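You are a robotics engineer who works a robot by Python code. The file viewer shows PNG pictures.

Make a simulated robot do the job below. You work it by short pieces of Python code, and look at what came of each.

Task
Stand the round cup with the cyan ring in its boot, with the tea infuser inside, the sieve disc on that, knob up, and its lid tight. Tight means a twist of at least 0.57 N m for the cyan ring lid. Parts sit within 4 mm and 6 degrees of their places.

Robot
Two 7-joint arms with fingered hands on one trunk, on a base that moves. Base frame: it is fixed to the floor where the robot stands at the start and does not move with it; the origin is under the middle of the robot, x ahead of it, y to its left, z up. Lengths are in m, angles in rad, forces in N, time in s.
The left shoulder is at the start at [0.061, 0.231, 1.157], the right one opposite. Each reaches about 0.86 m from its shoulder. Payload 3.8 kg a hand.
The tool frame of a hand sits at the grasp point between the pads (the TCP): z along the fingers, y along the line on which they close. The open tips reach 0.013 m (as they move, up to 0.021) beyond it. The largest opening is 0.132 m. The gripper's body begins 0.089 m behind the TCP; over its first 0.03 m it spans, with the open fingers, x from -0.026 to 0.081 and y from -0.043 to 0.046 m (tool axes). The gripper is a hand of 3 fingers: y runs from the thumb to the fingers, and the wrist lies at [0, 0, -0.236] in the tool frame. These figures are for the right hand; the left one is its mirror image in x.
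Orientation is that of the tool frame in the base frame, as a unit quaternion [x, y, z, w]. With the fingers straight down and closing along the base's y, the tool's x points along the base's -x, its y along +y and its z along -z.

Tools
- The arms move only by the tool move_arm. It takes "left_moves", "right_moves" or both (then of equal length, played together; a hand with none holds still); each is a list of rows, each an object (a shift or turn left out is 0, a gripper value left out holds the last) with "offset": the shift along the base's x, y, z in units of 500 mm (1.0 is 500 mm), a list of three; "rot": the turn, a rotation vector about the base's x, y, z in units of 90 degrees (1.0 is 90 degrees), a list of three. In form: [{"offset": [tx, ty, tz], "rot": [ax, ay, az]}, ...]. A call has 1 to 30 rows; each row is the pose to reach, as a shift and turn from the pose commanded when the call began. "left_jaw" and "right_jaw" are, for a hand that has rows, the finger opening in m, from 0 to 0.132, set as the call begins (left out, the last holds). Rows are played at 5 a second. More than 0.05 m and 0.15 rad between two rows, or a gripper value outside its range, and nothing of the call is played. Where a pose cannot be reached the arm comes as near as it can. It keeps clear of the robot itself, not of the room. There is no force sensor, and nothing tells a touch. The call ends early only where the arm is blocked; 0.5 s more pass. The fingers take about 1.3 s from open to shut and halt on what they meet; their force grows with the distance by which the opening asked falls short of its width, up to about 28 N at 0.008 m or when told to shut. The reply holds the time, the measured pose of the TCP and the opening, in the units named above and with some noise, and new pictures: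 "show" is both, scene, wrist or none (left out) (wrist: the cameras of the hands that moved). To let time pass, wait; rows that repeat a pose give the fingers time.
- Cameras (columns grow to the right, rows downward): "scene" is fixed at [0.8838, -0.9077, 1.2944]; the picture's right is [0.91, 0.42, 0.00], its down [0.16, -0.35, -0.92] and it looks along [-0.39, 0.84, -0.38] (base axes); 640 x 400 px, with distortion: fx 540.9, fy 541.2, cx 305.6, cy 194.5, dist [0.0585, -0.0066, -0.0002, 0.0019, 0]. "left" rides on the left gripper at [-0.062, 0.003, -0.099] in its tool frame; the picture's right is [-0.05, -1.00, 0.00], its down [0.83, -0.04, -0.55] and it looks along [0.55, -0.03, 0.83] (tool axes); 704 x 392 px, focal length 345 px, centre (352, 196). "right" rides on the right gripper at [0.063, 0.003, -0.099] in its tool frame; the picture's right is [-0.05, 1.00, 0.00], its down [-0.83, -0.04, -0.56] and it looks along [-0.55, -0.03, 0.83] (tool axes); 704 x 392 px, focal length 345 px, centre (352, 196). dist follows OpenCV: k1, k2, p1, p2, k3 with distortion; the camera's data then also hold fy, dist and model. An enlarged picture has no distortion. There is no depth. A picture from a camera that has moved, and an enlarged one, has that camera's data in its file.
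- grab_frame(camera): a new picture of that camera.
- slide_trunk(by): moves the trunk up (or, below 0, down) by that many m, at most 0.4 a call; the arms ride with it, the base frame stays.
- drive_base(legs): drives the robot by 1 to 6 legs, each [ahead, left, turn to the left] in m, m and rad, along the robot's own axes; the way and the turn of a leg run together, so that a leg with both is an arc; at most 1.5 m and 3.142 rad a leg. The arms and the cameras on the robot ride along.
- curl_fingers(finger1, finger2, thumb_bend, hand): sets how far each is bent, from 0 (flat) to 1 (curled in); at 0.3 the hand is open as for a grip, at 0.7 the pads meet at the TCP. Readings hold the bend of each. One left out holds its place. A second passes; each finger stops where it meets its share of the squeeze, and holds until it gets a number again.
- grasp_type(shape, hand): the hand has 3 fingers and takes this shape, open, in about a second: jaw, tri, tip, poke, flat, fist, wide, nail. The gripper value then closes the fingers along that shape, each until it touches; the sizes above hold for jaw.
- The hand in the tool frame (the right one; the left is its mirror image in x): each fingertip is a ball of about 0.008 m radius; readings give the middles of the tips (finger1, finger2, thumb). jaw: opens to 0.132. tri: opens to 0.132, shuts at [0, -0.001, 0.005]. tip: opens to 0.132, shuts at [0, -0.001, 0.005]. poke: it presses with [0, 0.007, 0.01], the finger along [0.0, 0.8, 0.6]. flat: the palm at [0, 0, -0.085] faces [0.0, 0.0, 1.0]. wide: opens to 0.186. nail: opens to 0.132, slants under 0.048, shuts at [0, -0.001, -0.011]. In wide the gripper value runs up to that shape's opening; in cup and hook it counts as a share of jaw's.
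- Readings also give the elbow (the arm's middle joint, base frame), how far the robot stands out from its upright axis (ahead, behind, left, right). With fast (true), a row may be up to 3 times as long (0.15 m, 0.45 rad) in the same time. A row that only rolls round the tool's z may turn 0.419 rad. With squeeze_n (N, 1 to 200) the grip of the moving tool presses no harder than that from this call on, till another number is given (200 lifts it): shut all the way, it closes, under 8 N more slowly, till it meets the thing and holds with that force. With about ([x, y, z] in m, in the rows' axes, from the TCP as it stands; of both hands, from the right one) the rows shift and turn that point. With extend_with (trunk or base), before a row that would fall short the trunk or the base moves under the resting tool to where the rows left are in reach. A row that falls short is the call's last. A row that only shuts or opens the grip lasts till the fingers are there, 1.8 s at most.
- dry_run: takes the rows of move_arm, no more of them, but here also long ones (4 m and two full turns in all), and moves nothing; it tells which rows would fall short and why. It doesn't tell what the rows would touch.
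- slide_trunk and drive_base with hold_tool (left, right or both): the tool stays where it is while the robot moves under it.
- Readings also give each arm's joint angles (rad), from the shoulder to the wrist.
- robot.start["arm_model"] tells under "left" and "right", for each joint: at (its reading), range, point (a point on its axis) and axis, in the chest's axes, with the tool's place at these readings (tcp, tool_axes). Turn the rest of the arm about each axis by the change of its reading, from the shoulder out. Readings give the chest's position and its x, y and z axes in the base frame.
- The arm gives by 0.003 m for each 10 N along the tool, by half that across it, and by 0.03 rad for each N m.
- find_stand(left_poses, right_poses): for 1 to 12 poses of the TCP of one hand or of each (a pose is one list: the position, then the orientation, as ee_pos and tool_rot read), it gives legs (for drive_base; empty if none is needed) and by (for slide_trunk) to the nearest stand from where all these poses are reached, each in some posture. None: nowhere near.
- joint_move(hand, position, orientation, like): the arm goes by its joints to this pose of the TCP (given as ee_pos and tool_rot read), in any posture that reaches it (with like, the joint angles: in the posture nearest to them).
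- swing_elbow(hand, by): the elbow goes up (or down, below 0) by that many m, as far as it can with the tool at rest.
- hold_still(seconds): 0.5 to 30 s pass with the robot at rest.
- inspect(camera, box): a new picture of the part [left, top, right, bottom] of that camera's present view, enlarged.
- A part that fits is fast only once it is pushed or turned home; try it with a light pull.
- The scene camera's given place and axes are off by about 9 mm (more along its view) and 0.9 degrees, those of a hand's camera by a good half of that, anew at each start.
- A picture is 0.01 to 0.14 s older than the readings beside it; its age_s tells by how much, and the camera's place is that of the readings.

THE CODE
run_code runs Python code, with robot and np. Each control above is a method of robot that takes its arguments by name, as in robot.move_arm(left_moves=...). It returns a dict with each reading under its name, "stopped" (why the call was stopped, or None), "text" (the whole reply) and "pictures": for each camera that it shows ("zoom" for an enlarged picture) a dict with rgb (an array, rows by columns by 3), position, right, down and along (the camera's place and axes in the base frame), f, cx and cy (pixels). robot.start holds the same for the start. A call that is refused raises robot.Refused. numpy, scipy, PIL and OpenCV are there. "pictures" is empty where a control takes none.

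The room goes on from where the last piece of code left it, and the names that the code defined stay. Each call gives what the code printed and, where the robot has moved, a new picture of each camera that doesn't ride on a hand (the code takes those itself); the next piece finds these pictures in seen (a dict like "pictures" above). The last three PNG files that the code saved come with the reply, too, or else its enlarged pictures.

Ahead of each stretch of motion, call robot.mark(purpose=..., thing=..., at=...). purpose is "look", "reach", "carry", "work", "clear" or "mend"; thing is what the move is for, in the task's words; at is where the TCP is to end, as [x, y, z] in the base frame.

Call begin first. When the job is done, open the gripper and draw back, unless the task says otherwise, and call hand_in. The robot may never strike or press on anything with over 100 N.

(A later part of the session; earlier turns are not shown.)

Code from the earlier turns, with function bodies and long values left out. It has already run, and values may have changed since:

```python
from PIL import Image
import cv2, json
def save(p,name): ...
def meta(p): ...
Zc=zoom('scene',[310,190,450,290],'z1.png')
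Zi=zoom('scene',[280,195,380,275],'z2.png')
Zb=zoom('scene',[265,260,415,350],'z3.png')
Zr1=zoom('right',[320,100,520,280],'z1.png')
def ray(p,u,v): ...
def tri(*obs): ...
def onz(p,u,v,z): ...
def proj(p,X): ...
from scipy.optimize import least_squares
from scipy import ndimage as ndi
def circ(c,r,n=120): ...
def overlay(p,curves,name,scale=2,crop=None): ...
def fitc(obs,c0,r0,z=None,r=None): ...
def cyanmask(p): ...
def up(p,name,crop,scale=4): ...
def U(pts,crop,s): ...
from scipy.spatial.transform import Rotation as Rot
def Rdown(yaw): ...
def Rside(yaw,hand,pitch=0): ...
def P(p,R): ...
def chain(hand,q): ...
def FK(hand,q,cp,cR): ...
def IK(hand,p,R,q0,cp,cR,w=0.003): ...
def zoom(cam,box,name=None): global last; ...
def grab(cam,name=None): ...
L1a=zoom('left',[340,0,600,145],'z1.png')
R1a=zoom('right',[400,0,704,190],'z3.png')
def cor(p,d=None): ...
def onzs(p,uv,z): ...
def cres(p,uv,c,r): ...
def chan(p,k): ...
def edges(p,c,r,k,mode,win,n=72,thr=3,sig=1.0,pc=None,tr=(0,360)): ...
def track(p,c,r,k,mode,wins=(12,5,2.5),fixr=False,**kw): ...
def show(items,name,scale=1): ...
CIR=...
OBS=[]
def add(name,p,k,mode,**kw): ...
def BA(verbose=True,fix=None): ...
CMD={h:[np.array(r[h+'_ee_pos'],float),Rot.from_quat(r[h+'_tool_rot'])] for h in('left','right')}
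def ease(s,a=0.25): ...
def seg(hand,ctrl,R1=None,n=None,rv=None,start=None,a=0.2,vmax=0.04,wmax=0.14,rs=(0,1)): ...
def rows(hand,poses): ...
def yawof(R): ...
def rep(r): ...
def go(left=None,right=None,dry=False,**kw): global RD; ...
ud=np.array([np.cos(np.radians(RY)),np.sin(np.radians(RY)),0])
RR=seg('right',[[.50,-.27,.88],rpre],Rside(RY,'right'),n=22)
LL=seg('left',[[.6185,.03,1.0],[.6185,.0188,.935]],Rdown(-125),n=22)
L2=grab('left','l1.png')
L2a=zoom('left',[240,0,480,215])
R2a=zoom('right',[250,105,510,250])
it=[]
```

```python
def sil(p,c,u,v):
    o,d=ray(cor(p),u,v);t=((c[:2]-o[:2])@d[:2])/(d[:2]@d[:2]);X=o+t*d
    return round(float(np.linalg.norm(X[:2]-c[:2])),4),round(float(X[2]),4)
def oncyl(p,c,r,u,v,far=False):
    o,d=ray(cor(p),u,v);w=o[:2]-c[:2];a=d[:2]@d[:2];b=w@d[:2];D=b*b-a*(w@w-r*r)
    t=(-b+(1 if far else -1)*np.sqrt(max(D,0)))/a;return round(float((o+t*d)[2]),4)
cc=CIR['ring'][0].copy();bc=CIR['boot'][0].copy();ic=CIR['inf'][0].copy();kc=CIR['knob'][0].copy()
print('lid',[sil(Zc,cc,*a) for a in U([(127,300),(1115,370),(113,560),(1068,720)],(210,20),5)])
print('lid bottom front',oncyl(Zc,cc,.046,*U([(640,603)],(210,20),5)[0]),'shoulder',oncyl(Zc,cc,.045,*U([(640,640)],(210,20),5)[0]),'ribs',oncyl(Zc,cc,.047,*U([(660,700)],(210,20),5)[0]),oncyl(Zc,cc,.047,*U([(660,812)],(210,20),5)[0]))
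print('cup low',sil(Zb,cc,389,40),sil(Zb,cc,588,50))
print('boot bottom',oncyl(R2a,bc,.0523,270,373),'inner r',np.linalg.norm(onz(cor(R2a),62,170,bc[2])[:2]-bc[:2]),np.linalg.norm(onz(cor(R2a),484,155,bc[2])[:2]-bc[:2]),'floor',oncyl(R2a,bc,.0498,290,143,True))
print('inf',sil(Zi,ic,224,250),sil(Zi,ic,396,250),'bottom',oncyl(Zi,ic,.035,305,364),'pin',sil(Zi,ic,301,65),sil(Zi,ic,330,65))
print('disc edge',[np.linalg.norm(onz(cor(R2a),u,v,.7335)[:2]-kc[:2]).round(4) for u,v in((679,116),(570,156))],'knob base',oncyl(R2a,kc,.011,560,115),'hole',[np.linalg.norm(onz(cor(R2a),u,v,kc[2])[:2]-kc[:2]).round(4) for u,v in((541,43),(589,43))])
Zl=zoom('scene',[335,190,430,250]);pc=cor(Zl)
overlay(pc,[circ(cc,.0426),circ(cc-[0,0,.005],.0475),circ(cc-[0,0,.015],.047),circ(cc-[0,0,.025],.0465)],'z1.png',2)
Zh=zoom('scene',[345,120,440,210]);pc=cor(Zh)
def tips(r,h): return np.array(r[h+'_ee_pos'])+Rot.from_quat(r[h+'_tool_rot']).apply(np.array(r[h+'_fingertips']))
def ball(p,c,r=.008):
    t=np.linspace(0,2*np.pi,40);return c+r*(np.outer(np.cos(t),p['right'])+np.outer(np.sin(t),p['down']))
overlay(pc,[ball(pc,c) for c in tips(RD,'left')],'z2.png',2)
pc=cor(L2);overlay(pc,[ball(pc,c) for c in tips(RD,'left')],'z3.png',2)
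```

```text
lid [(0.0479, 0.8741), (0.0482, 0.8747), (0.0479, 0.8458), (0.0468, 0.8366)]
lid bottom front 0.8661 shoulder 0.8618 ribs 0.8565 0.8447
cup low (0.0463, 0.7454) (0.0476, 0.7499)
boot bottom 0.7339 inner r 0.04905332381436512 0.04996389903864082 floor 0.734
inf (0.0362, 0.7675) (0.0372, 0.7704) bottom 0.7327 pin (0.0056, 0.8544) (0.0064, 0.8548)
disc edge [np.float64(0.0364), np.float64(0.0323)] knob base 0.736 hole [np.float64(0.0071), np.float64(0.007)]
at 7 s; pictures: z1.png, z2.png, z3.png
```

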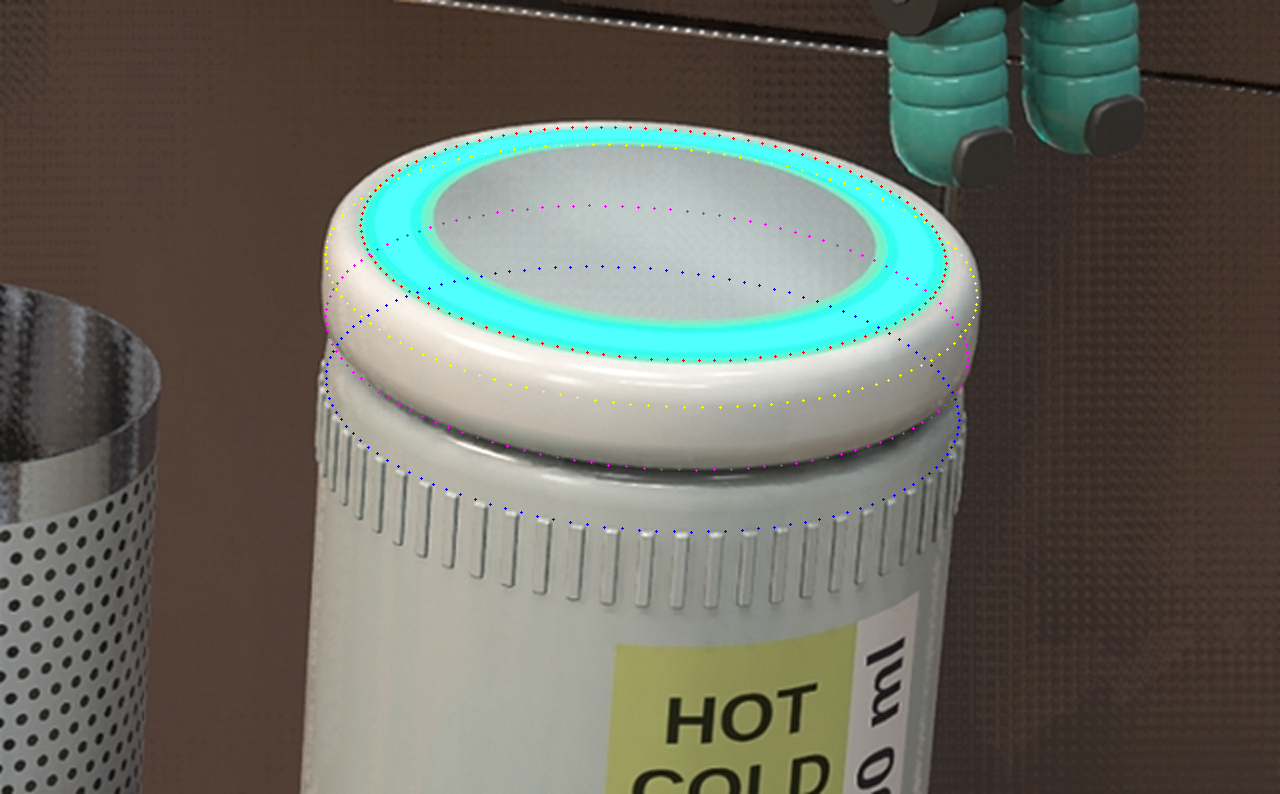

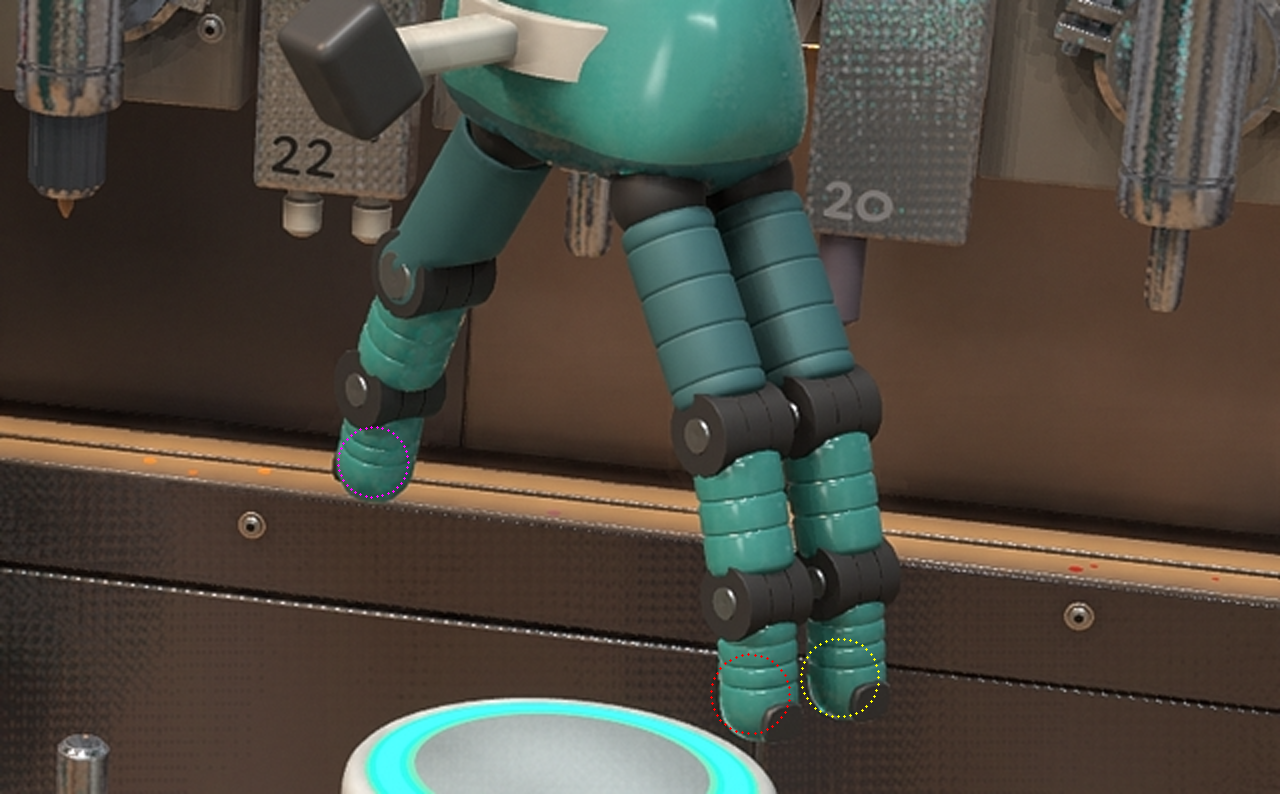

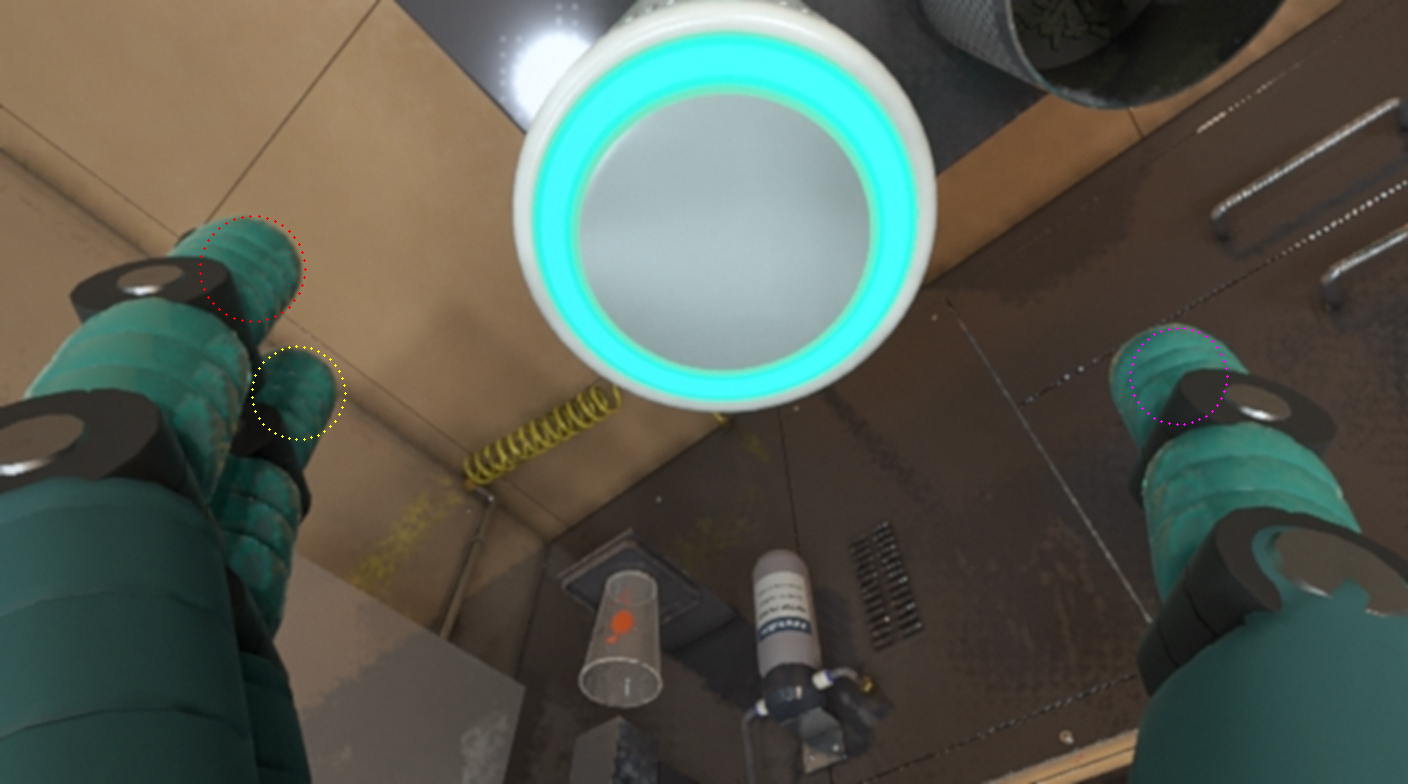

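```python
robot.mark(purpose='reach',thing='round cup with the cyan ring',at=[0.6185,0.0199,0.882])
r=go(seg('left',[[.6185,.0199,.882]],n=4),left_jaw=0.110)
print(r['left_fingertips'],tips(r,'left'))
Zh=zoom('scene',[335,165,440,235],'z1.png')
```

```text
t 8.1 stopped None
left [0.6178 0.0181 0.8833] err mm [-0.7 -1.8  1.3] rot err [ 0.0027 -0.0009  0.0005] gap 0.1095 q [2.147, 1.005, -1.888, 1.838, -1.316, 1.115, -2.599] elb [0.4812, 0.2519, 1.2468]
right [ 0.5037 -0.2065  0.8029] err mm [ 0.3 -1.  -0.1] rot err [-0.0047 -0.006   0.0067] gap 0.1321 q [0.079, 0.757, -0.449, 2.011, 2.461, -0.438, -0.426] elb [0.147, -0.5719, 0.8793]
[[-0.0113, 0.0604, 0.0062], [0.0119, 0.0606, 0.0062], [0.0006, -0.0586, 0.0054]] [[ 0.6608 -0.0258  0.877 ]
 [ 0.6743 -0.0069  0.8771]
 [ 0.5701  0.0522  0.878 ]]
at 8 s; pictures: scene, z1.png
```

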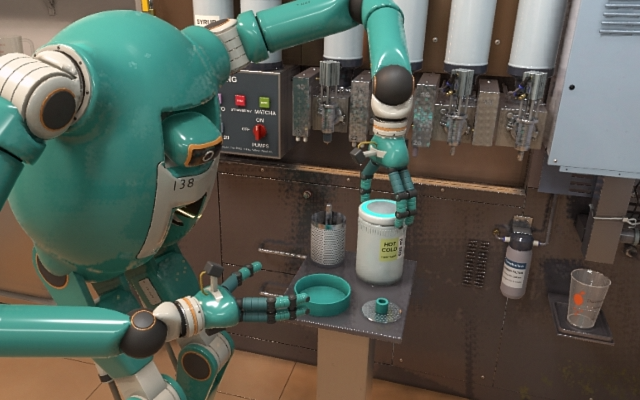

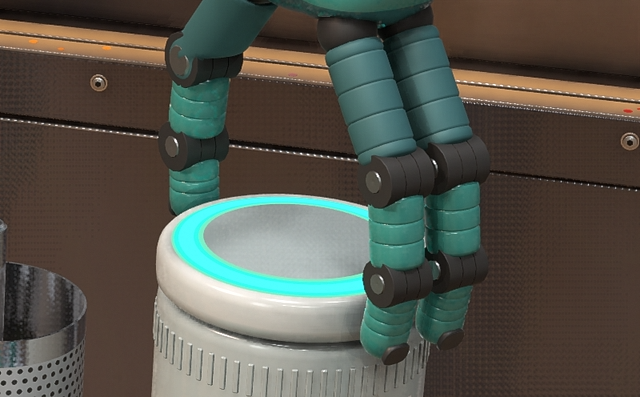

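```python
robot.mark(purpose='reach',thing='round cup with the cyan ring',at=[0.6187,0.0207,0.877])
r=go([(np.array([.6187,.0207,.877]),CMD['left'][1])])
r=go([tuple(CMD['left'])],left_jaw=0.0)
print(r['left_fingertips'],r['left_bend'],tips(r,'left'))
Zh=zoom('scene',[335,165,440,235],'z1.png');L3=grab('left','l1.png')
def tool(r,h): return np.array(r[h+'_ee_pos']),Rot.from_quat(r[h+'_tool_rot'])
def ringfit(p,c0,tilt=True,r=None,wins=(20,6,2.5)):
    r=CIR['ring'][1] if r is None else r
    uv,c,rr=track(p,c0,r,'cy','fall',thr=15,wins=wins);pc=cor(p)
    s=least_squares(lambda x:cres(pc,uv,x,r)*p['f'],c,loss='cauchy',x_scale=1e-3)
    return s.x,len(uv),round(float(np.sqrt(np.mean(s.fun**2))),2),uv
c,n,e,uv=ringfit(L3,cc);print(c,n,e);p,R=tool(r,'left');print('in tool',R.inv().apply(c-p))
```

```text
t 8.7 stopped None
left [0.62   0.0208 0.8773] err mm [1.3 0.1 0.3] rot err [0.0018 0.0009 0.0005] gap 0.1094 q [2.135, 1.005, -1.892, 1.836, -1.323, 1.107, -2.601] elb [0.4824, 0.2519, 1.2435]
right [ 0.5037 -0.2065  0.8027] err mm [ 0.3 -1.  -0.3] rot err [-0.003  -0.0033  0.006 ] gap 0.1321 q [0.079, 0.757, -0.449, 2.011, 2.461, -0.438, -0.426] elb [0.147, -0.5719, 0.8793]
t 10.2 stopped None
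left [0.62   0.0208 0.8775] err mm [1.3 0.1 0.5] rot err [ 0.0027 -0.0009 -0.0013] gap 0.0877 q [2.136, 1.005, -1.892, 1.836, -1.323, 1.107, -2.602] elb [0.4816, 0.2534, 1.2414]
right [ 0.5037 -0.2065  0.8028] err mm [ 0.3 -1.  -0.2] rot err [-0.0035 -0.0053  0.0079] gap 0.1321 q [0.079, 0.757, -0.449, 2.011, 2.461, -0.438, -0.426] elb [0.147, -0.5719, 0.8793]
[[-0.0115, 0.0514, 0.0054], [0.0124, 0.0517, 0.0052], [-0.0001, -0.0542, 0.0038]] [0.44, 0.44, 0.43] [[ 0.6555 -0.0181  0.872 ]
 [ 0.6694  0.0013  0.8723]
 [ 0.5756  0.0519  0.8737]]
[0.6179 0.0198 0.8818] 72 0.37
in tool [-0.002  -0.0012 -0.0043]
at 10 s; pictures: scene, z1.png, l1.png
```

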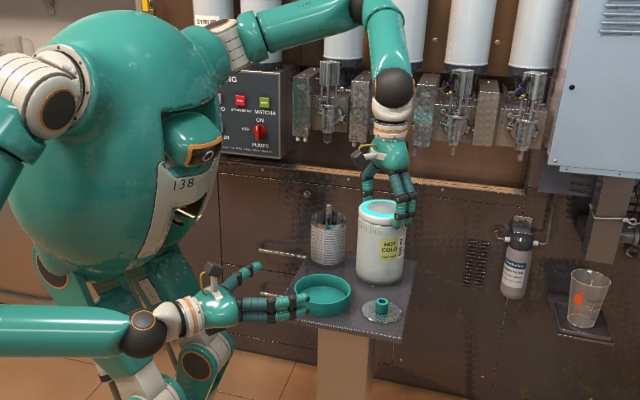

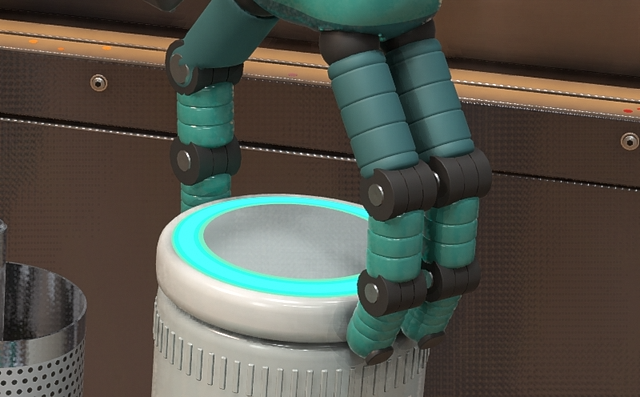

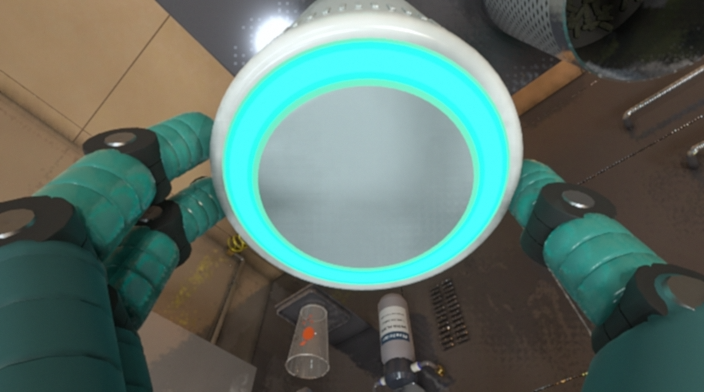

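```python
robot.mark(purpose='carry',thing='round cup with the cyan ring',at=[0.553,-0.119,0.880])
r=go(seg('left',[[.6187,.0207,.917]],n=5))
Zh=zoom('scene',[280,160,450,320],'z1.png');R3=grab('right','r1.png');L4=grab('left')
p,R=tool(r,'left');c,n,e,uv=ringfit(L4,p+R.apply([-.002,-.0012,-.0043]));print(c,n,e);print('in tool',R.inv().apply(c-p))
```

```text
t 11.6 stopped None
left [0.6194 0.0212 0.9173] err mm [0.7 0.5 0.3] rot err [ 0.0027 -0.0009 -0.0013] gap 0.0828 q [2.208, 1.038, -1.869, 1.841, -1.255, 1.173, -2.628] elb [0.4739, 0.2603, 1.2591]
right [ 0.5038 -0.2065  0.8028] err mm [ 0.4 -1.  -0.2] rot err [-0.0047 -0.006   0.0067] gap 0.1321 q [0.079, 0.757, -0.449, 2.011, 2.461, -0.438, -0.426] elb [0.147, -0.5719, 0.8793]
[0.6185 0.0202 0.9218] 72 0.21
in tool [-0.0013 -0.0001 -0.0045]
at 12 s; pictures: scene, z1.png, r1.png
```

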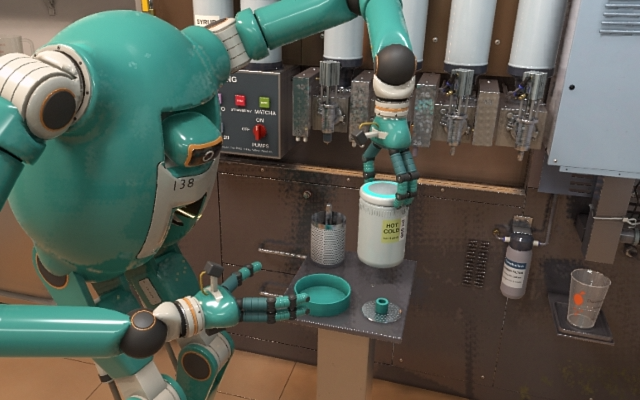

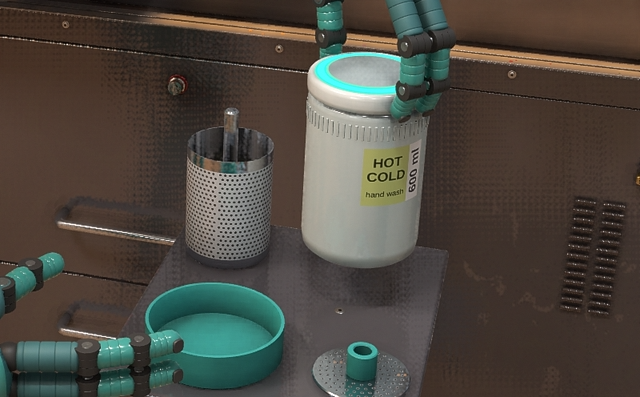

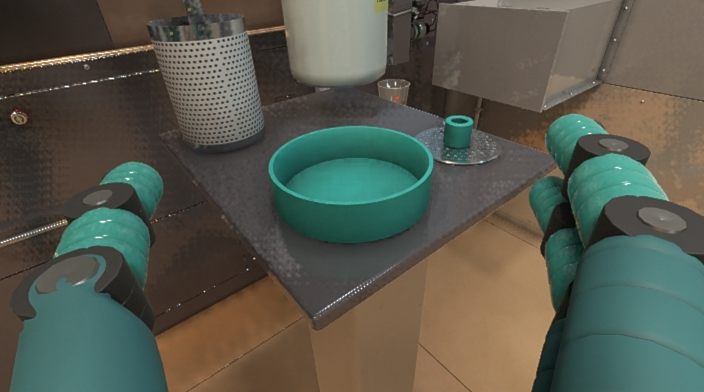

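```python
print(r['left_fingertips'],r['left_bend'])
off=np.array([-.0013,-.0001,0]);Rg=Rdown(-150)
tgt=np.array([bc[0],bc[1],.915])-Rg.apply(off)
LL=seg('left',[[.59,-.05,.928],tgt],Rg,n=9)
robot.mark(purpose='carry',thing='round cup with the cyan ring',at=[float(tgt[0]),float(tgt[1]),0.880])
r=go(LL)
print(r['left_fingertips'],r['left_bend'])
Zh=zoom('scene',[270,190,380,330],'z1.png');R4=grab('right','r1.png');L5=grab('left')
p,R=tool(r,'left');c,n,e,uv=ringfit(L5,p+R.apply([-.002,-.0012,-.0043]));print(c,n,e);print('in tool',R.inv().apply(c-p))
def silfit(p,c,rad,zs,k='l',win=10,side=(1,-1)):
    pc=cor(p);im=ndi.gaussian_filter(chan(p,k),.7);o=pc['position'];out=[]
    w=np.r_[c[:2]-o[:2],0];D=np.linalg.norm(w);w/=D;nrm=np.array([w[1],-w[0],0]);a=np.arcsin(rad/D)
    for z in zs:
        row=[]
        for sg in side:
            X=np.r_[c[:2],z]+rad*(sg*np.cos(a)*nrm-np.sin(a)*w);u,v=proj(pc,X)[0]
            s=np.arange(-win-4,win+4,.25);pr=np.mean([ndi.map_coordinates(im,[v+j+0*s,u+s],order=1,mode='nearest') for j in(-1,0,1)],0)
            g=np.abs(ndi.gaussian_filter1d(pr,4,order=1));g[np.abs(s)>win]=0;i=np.argmax(g)
            row.append(sil(p,c,u+s[i],v)[0])
        print('z',z,'right/left r',row,'shift right mm',round((row[0]-row[-1])*500,2),'along',nrm[:2])
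silfit(R4,bc,.047,[.783,.79,.80,.82,.835],win=9);silfit(Zh,bc,.047,[.783,.79,.80,.82,.84,.86],win=7)
```

```text
[[-0.0115, 0.0514, 0.0054], [0.0123, 0.0496, 0.0049], [-0.0005, -0.0523, 0.0034]] [0.44, 0.44, 0.45]
t 13.8 stopped None
left [ 0.5536 -0.1198  0.9143] err mm [-0.4 -1.4 -0.7] rot err [0.0019 0.0005 0.0003] gap 0.0827 q [2.217, 0.702, -1.749, 1.854, -1.272, 1.162, -2.69] elb [0.5063, 0.1542, 1.2599]
right [ 0.5039 -0.2065  0.8026] err mm [ 0.5 -1.  -0.4] rot err [-0.0035 -0.0053 -0.0022] gap 0.1321 q [0.07, 0.744, -0.45, 1.997, 2.461, -0.442, -0.435] elb [0.1406, -0.5722, 0.8831]
[[-0.0115, 0.0514, 0.0054], [0.0123, 0.0496, 0.0049], [-0.0005, -0.0523, 0.0034]] [0.44, 0.44, 0.45]
[ 0.5537 -0.1199  0.9192] 72 0.19
in tool [ 0.      0.0001 -0.0049]
z 0.783 right/left r [0.0487, 0.0453] shift right mm 1.7 along [ 0.8782 -0.4782]
z 0.79 right/left r [0.0487, 0.0452] shift right mm 1.75 along [ 0.8782 -0.4782]
z 0.8 right/left r [0.0488, 0.0451] shift right mm 1.85 along [ 0.8782 -0.4782]
z 0.82 right/left r [0.0488, 0.0454] shift right mm 1.7 along [ 0.8782 -0.4782]
z 0.835 right/left r [0.0488, 0.0453] shift right mm 1.75 along [ 0.8782 -0.4782]
z 0.783 right/left r [0.0478, 0.0462] shift right mm 0.8 along [0.9231 0.3846]
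z 0.79 right/left r [0.0478, 0.0462] shift right mm 0.8 along [0.9231 0.3846]
z 0.8 right/left r [0.0476, 0.0462] shift right mm 0.7 along [0.9231 0.3846]
z 0.82 right/left r [0.0476, 0.0464] shift right mm 0.6 along [0.9231 0.3846]
z 0.84 right/left r [0.0476, 0.0464] shift right mm 0.6 along [0.9231 0.3846]
z 0.86 right/left r [0.0476, 0.0462] shift right mm 0.7 along [0.9231 0.3846]
at 14 s; pictures: scene, z1.png, r1.png
```

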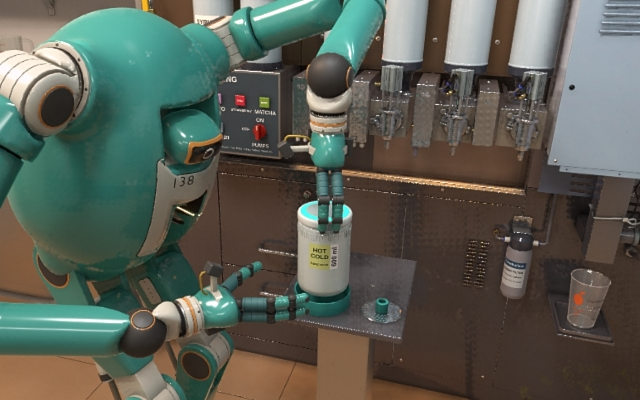

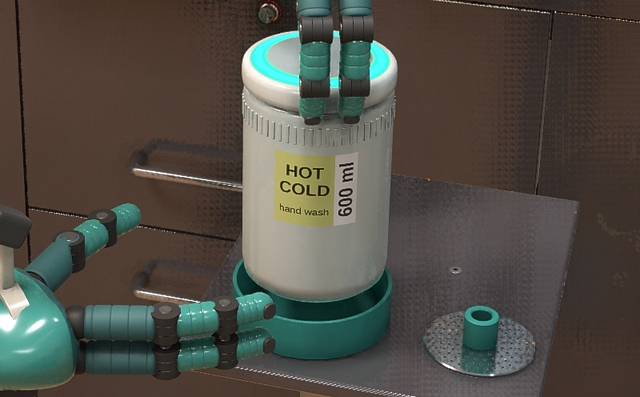

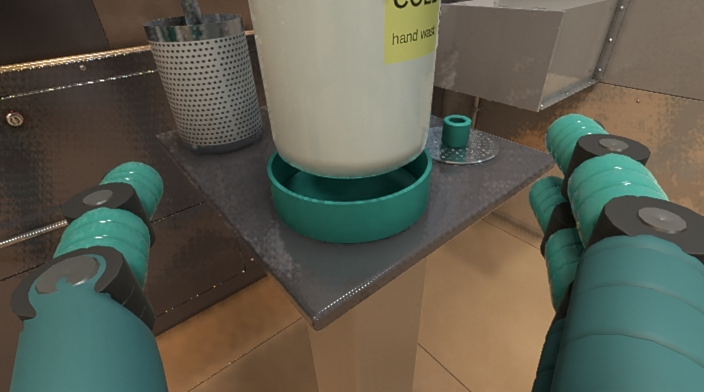

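```python
t2=np.array([.5530,-.1180,.878])
r=go(seg('left',[[.553,-.118,.908],t2],n=7))
print(r['left_fingertips'],r['left_bend'])
Zh=zoom('scene',[270,190,380,330],'z1.png');R5=grab('right','r1.png');L6=grab('left')
p,R=tool(r,'left');c,n,e,uv=ringfit(L6,p+R.apply([0,0,-.0045]));print(c,n,e);print('in tool',R.inv().apply(c-p))
silfit(R5,bc,.047,[.77,.79,.82],win=9);silfit(Zh,bc,.047,[.78,.80,.82],win=7)
print(track(R5,bc,.0523,'cy','fall',thr=2.5,wins=(5,3,2),tr=(150,330))[1:])
```

```text
t 15.7 stopped None
left [ 0.553  -0.1189  0.8794] err mm [ 0.  -0.9  1.4] rot err [0.     0.     0.0003] gap 0.0821 q [2.206, 0.677, -1.801, 1.864, -1.319, 1.101, -2.66] elb [0.5129, 0.1528, 1.2461]
right [ 0.5036 -0.2065  0.8028] err mm [ 0.2 -1.  -0.2] rot err [-0.0047 -0.006  -0.0035] gap 0.1321 q [0.075, 0.757, -0.445, 2.021, 2.459, -0.426, -0.426] elb [0.1469, -0.5725, 0.8798]
[[-0.0115, 0.0514, 0.0054], [0.0123, 0.0496, 0.0049], [0.0003, -0.0533, 0.0044]] [0.44, 0.45, 0.45]
[ 0.5525 -0.1183  0.8837] 72 0.37
in tool [-0.0002 -0.0008 -0.0043]
z 0.77 right/left r [0.0473, 0.0467] shift right mm 0.3 along [ 0.8776 -0.4794]
z 0.79 right/left r [0.0477, 0.0467] shift right mm 0.5 along [ 0.8776 -0.4794]
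z 0.82 right/left r [0.0479, 0.0466] shift right mm 0.65 along [ 0.8776 -0.4794]
z 0.78 right/left r [0.0468, 0.047] shift right mm -0.1 along [0.9231 0.3846]
z 0.8 right/left r [0.047, 0.047] shift right mm 0.0 along [0.9231 0.3846]
z 0.82 right/left r [0.0468, 0.0468] shift right mm 0.0 along [0.9231 0.3846]
(array([ 0.5514, -0.1215,  0.7605]), np.float64(0.051538065834271805))
at 16 s; pictures: scene, z1.png, r1.png
```

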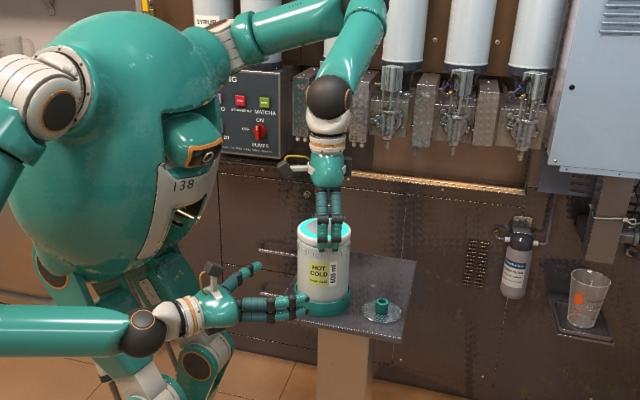

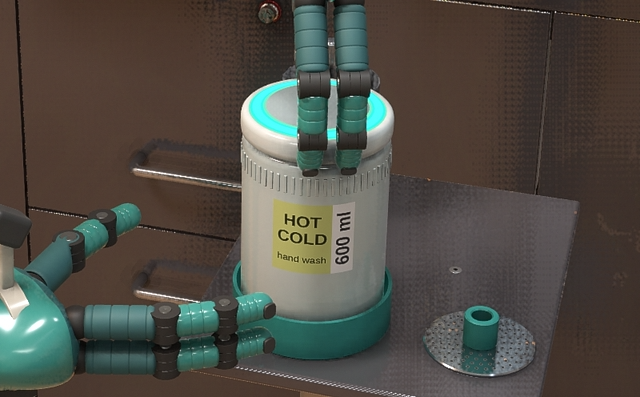

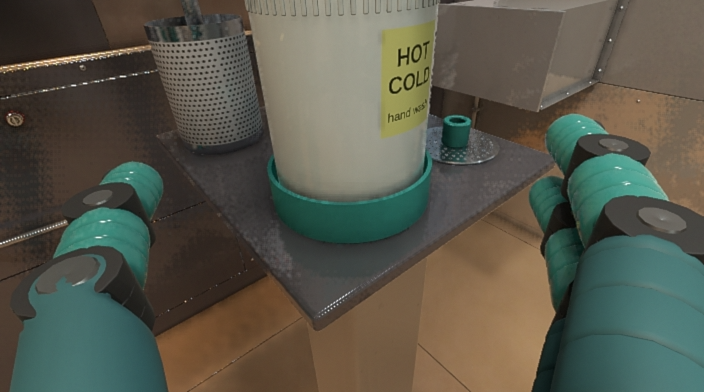

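```python
cupc=np.array([.5528,-.1189])
rg=np.r_[cupc+[0,.0005],.803]-0.002*ud
robot.mark(purpose='reach',thing='round cup with the cyan ring',at=[float(a) for a in rg])
r=go(right=seg('right',[rg],n=6),right_jaw=0.118)
print(tips(r,'right'))
p,R=tool(r,'right');print('cup axis in tool',R.inv().apply(np.r_[cupc,p[2]]-p))
Zh=zoom('scene',[250,190,380,330],'z1.png')
```

```text
t 17.4 stopped None
left [ 0.5528 -0.1188  0.8794] err mm [-0.2 -0.8  1.4] rot err [0.     0.     0.0003] gap 0.0821 q [2.206, 0.679, -1.801, 1.866, -1.319, 1.101, -2.66] elb [0.5103, 0.1492, 1.2443]
right [ 0.5504 -0.1202  0.8035] err mm [-1.4 -0.1  0.5] rot err [-0.0023 -0.0046 -0.0035] gap 0.1168 q [0.349, 0.648, -0.661, 1.929, 2.347, -0.216, -0.312] elb [0.223, -0.5364, 0.849]
[[ 0.609  -0.1494  0.8163]
 [ 0.6097 -0.1492  0.7918]
 [ 0.4941 -0.0827  0.8034]]
cup axis in tool [-0.      0.0014  0.0023]
at 17 s; pictures: scene, z1.png
```

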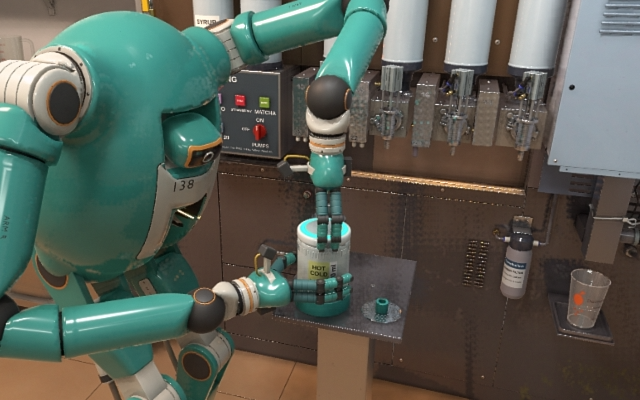

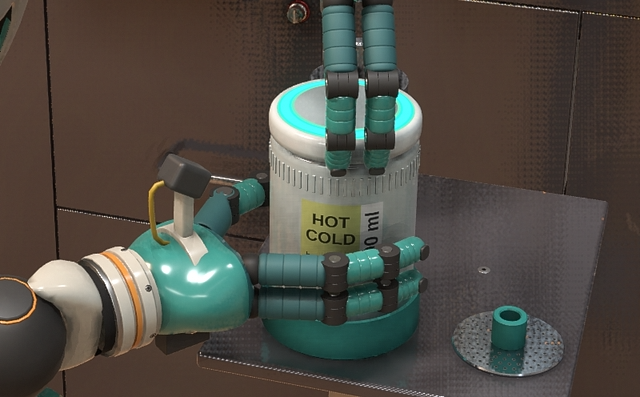

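```python
robot.mark(purpose='reach',thing='round cup with the cyan ring',at=[float(a) for a in rg])
r=go(right=[(rg+[.001,-.0003,0],CMD['right'][1])],right_jaw=0.0)
print(r['right_fingertips'],r['right_bend'])
R6=grab('right');Za=zoom('scene',[270,190,380,330])
def twist(deg,dz,n=None,step=0.30):
    p0,R0_=CMD['left'];n=n or max(2,int(np.ceil(abs(np.radians(deg))/step/.8)))
    return [(p0+[0,0,dz*s],Rot.from_euler('z',deg*s,degrees=True)*R0_) for s in ease(np.arange(1,n+1)/n,.2)]
robot.mark(purpose='work',thing='cyan ring lid',at=[.553,-.118,.881])
r=go(twist(90,.0028,step=0.14))
print(r['left_fingertips'],r['right_fingertips'])
Zh=zoom('scene',[270,190,380,330],'z1.png');R7=grab('right');L7=grab('left')
Image.fromarray(np.vstack([R6['rgb'],R7['rgb']])).save('r1.png')
p,R=tool(r,'left');c,n,e,uv=ringfit(L7,p+R.apply([0,0,-.0045]));print(c,n,e);print('in tool',R.inv().apply(c-p))
```

```text
t 18.0 stopped None
left [ 0.5529 -0.1188  0.8794] err mm [-0.1 -0.8  1.4] rot err [0.     0.     0.0003] gap 0.0821 q [2.206, 0.679, -1.801, 1.866, -1.319, 1.101, -2.66] elb [0.5103, 0.1492, 1.2443]
right [ 0.5513 -0.1208  0.8033] err mm [-1.5 -0.4  0.3] rot err [-0.0035 -0.0053 -0.0022] gap 0.1068 q [0.353, 0.649, -0.66, 1.927, 2.347, -0.218, -0.311] elb [0.2245, -0.5375, 0.8502]
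[[0.0116, 0.059, 0.0052], [-0.012, 0.0583, 0.0046], [-0.0001, -0.0624, 0.0045]] [0.39, 0.39, 0.36]
t 22.0 stopped None
left [ 0.5529 -0.1188  0.8818] err mm [-0.1 -0.8  1. ] rot err [ 0.0055  0.0015 -0.0072] gap 0.0812 q [2.302, 0.63, -1.948, 1.85, -1.216, 0.974, -1.145] elb [0.5029, 0.1291, 1.2785]
right [ 0.5513 -0.1209  0.8035] err mm [-1.5 -0.5  0.5] rot err [-0.0005 -0.0019  0.006 ] gap 0.0794 q [0.346, 0.639, -0.663, 1.897, 2.391, -0.241, -0.354] elb [0.2247, -0.5299, 0.8532]
[[-0.0113, 0.0496, 0.0048], [0.0123, 0.0496, 0.0049], [0.0003, -0.0533, 0.0044]] [[0.0119, 0.0477, 0.0053], [-0.0121, 0.0478, 0.0045], [0.0003, -0.0509, 0.0039]]
[ 0.5516 -0.1198  0.8855] 72 0.28
in tool [-0.0002 -0.0016 -0.0037]
at 22 s; pictures: scene, z1.png, r1.png
```

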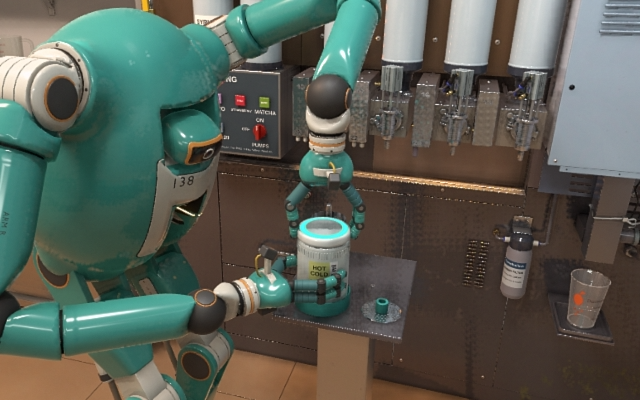

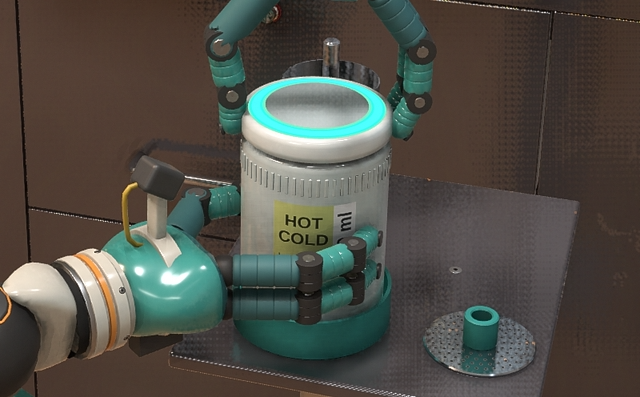

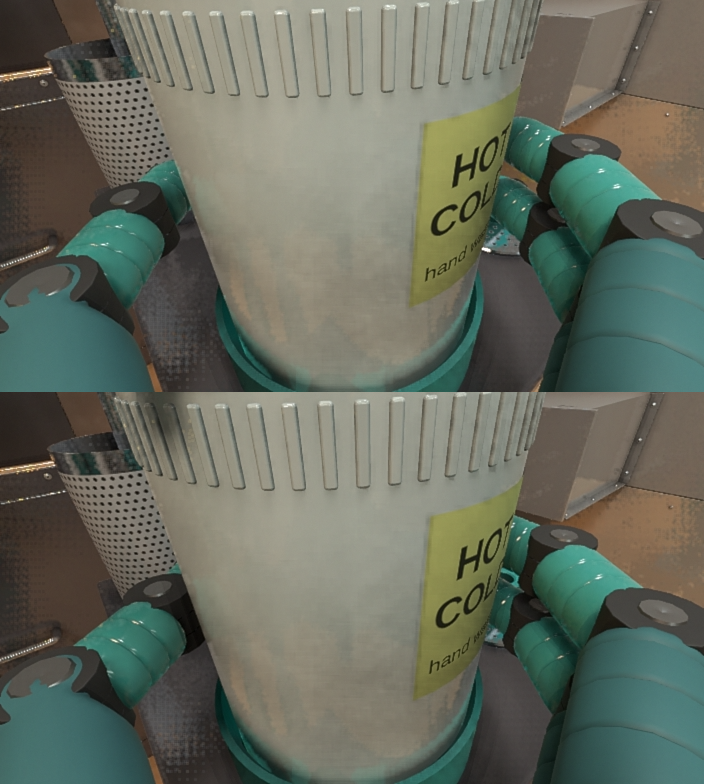

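```python
def ringz(p,c0):
    uv,c,rr=track(p,c0,CIR['ring'][1],'cy','fall',thr=15,wins=(8,4,2));pc=cor(p)
    nrm=np.array([.9231,.3846,0])
    s=least_squares(lambda x:cres(pc,uv,np.r_[c0[:2],0]+x[0]*nrm+[0,0,x[1]],CIR['ring'][1])*p['f'],[0,c0[2]],loss='cauchy',x_scale=1e-3)
    return s.x.round(4),len(uv)
print(ringz(Za,np.r_[cupc,.884]),ringz(Zh,np.r_[cupc,.885]))
def shift(a,b,box):
    x0,y0,x1,y1=box;A=chan(a,'l')[y0:y1,x0:x1].astype(np.float32);B=chan(b,'l')[y0:y1,x0:x1].astype(np.float32)
    w=np.eye(2,3,dtype=np.float32);cv2.findTransformECC(A,B,w,cv2.MOTION_TRANSLATION,(3,100,1e-6),None,1);return w[:,2]
print('label px',shift(Za,Zh,(272,200,335,250)),'mm/px',1000*0.98/Zh['f'])
Zn=zoom('scene',[285,205,365,255],'z1.png')
```

```text
(array([-0.    ,  0.8844]), 48) (array([-0.0002,  0.8851]), 72)
label px [1.2838 0.9181] mm/px 0.6366943866943867
at 22 s; pictures: z1.png
```

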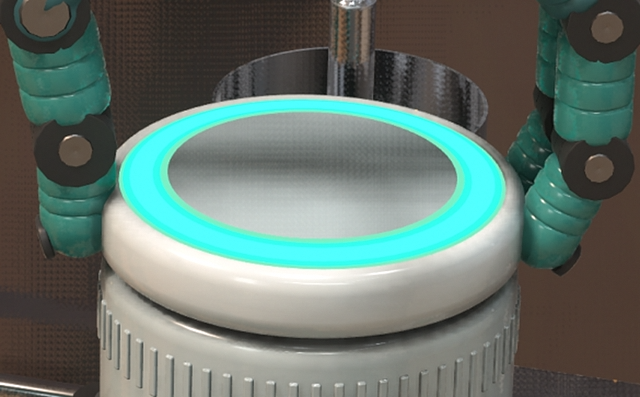

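```python
LL=twist(225,.0048,step=0.30)
d=go(LL,dry=True)
robot.mark(purpose='work',thing='cyan ring lid',at=[.553,-.118,.8856])
if 'every row is in reach' in d['text']:
    r=go(LL)
    print(r['left_fingertips'],r['right_fingertips'])
    Zh2=zoom('scene',[270,190,380,330],'z1.png');R8=grab('right');L8=grab('left')
    p,R=tool(r,'left');c,n,e,uv=ringfit(L8,p+R.apply([0,0,-.0045]));print(c,n,e);print('in tool',R.inv().apply(c-p))
    print(ringz(Zh2,np.r_[cupc,.888]),'label px',shift(Za,Zh2,(272,200,335,250)))
    Zn2=zoom('scene',[285,205,365,255],'z2.png')
```

```text
every row is in reach
left fingertips at the last pose, as now bent (base frame): [[0.528, -0.164, 0.881], [0.551, -0.17, 0.881], [0.566, -0.067, 0.882]]
t 25.7 stopped None
left [ 0.5516 -0.1227  0.8876] err mm [-1.4 -4.7  2. ] rot err [-0.0161  0.0001 -0.0392] gap 0.0819 q [2.62, 0.459, -2.313, 1.855, -0.749, 0.648, 2.452] elb [0.4609, 0.0577, 1.3455]
right [ 0.5534 -0.1172  0.8049] err mm [0.6 3.2 1.9] rot err [ 0.0002 -0.0032  0.0358] gap 0.0782 q [0.377, 0.656, -0.674, 1.899, 2.389, -0.255, -0.332] elb [0.2342, -0.5376, 0.8506]
[[-0.0111, 0.0521, 0.0044], [0.0121, 0.0514, 0.0047], [0.0002, -0.0516, 0.0038]] [[0.0123, 0.0479, 0.0061], [-0.0121, 0.0478, 0.0045], [-0.0005, -0.0478, 0.0022]]
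[ 0.5511 -0.1232  0.8918] 58 0.73
in tool [-0.0004  0.0007 -0.0041]
(array([-0.0027,  0.8899]), 43) label px [ 1.1757 -0.0426]
at 26 s; pictures: scene, z1.png, z2.png
```

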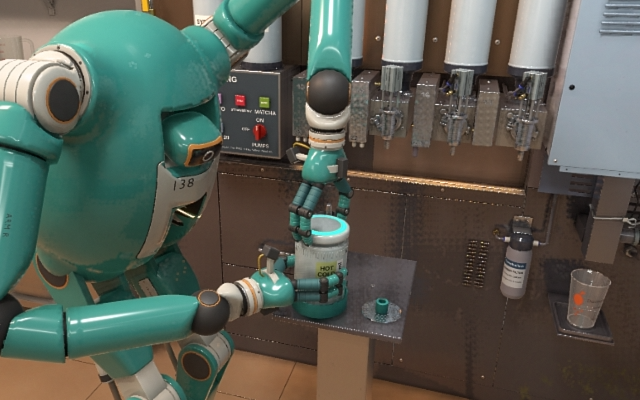

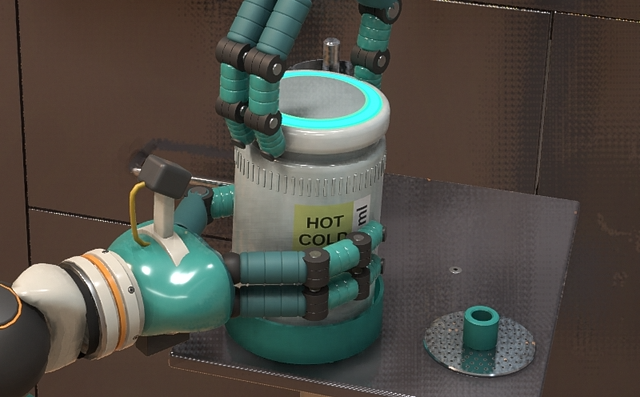

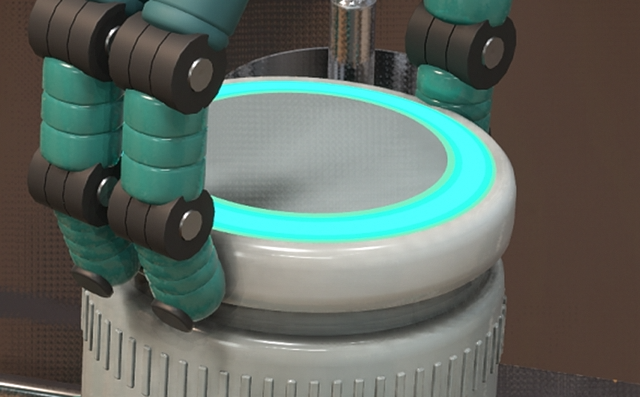

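```python
Image.fromarray(np.vstack([R8['rgb'],L8['rgb']])).save('r1.png')
Zn3=zoom('scene',[275,260,380,330])
overlay(cor(Zn3),[circ(bc,.0523),circ(bc-[0,0,.028],.0523)],'z1.png',2)
Zn4=zoom('scene',[280,200,370,260])
overlay(cor(Zn4),[circ(np.r_[cupc,.8905],.0426),circ(np.r_[cupc,.859],.047)],'z2.png',2)
print(RD['text'])
```

```text
t: 25.7
left_ee_pos: [0.5516, -0.1227, 0.8876]
left_tool_rot: [0.989, -0.15, 0.001, 0.008]
left_finger_gap: 0.0819
left_shape: jaw
left_bend: [0.44, 0.44, 0.46]
left_fingertips: [[-0.0111, 0.0521, 0.0044], [0.0121, 0.0514, 0.0047], [0.0002, -0.0516, 0.0038]]
left_joint angles: [2.62, 0.459, -2.313, 1.855, -0.749, 0.648, 2.452]
left_elbow: [0.4609, 0.0577, 1.3455]
right_ee_pos: [0.5534, -0.1172, 0.8049]
right_tool_rot: [0.605, 0.365, 0.607, -0.364]
right_finger_gap: 0.0782
right_shape: jaw
right_bend: [0.46, 0.46, 0.47]
right_fingertips: [[0.0123, 0.0479, 0.0061], [-0.0121, 0.0478, 0.0045], [-0.0005, -0.0478, 0.0022]]
right_joint angles: [0.377, 0.656, -0.674, 1.899, 2.389, -0.255, -0.332]
right_elbow: [0.2342, -0.5376, 0.8506]
left joints allow a turn about the tool's z of: [5.76, -0.873]
trunk travel left (down, up): [-0.427, 0.055]
robot x, y, heading: [0.1352, -0.1169, -0.001]
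stands out: [0.47, 0.28, 0.299, 0.493]
chest position: [0.1617, -0.12, 1.1303]
chest axes: [[0.9416, -0.0009, -0.3367], [0.0009, 1.0, 0.0], [0.3367, -0.0003, 0.9416]]
at 26 s; pictures: r1.png, z1.png, z2.png
```

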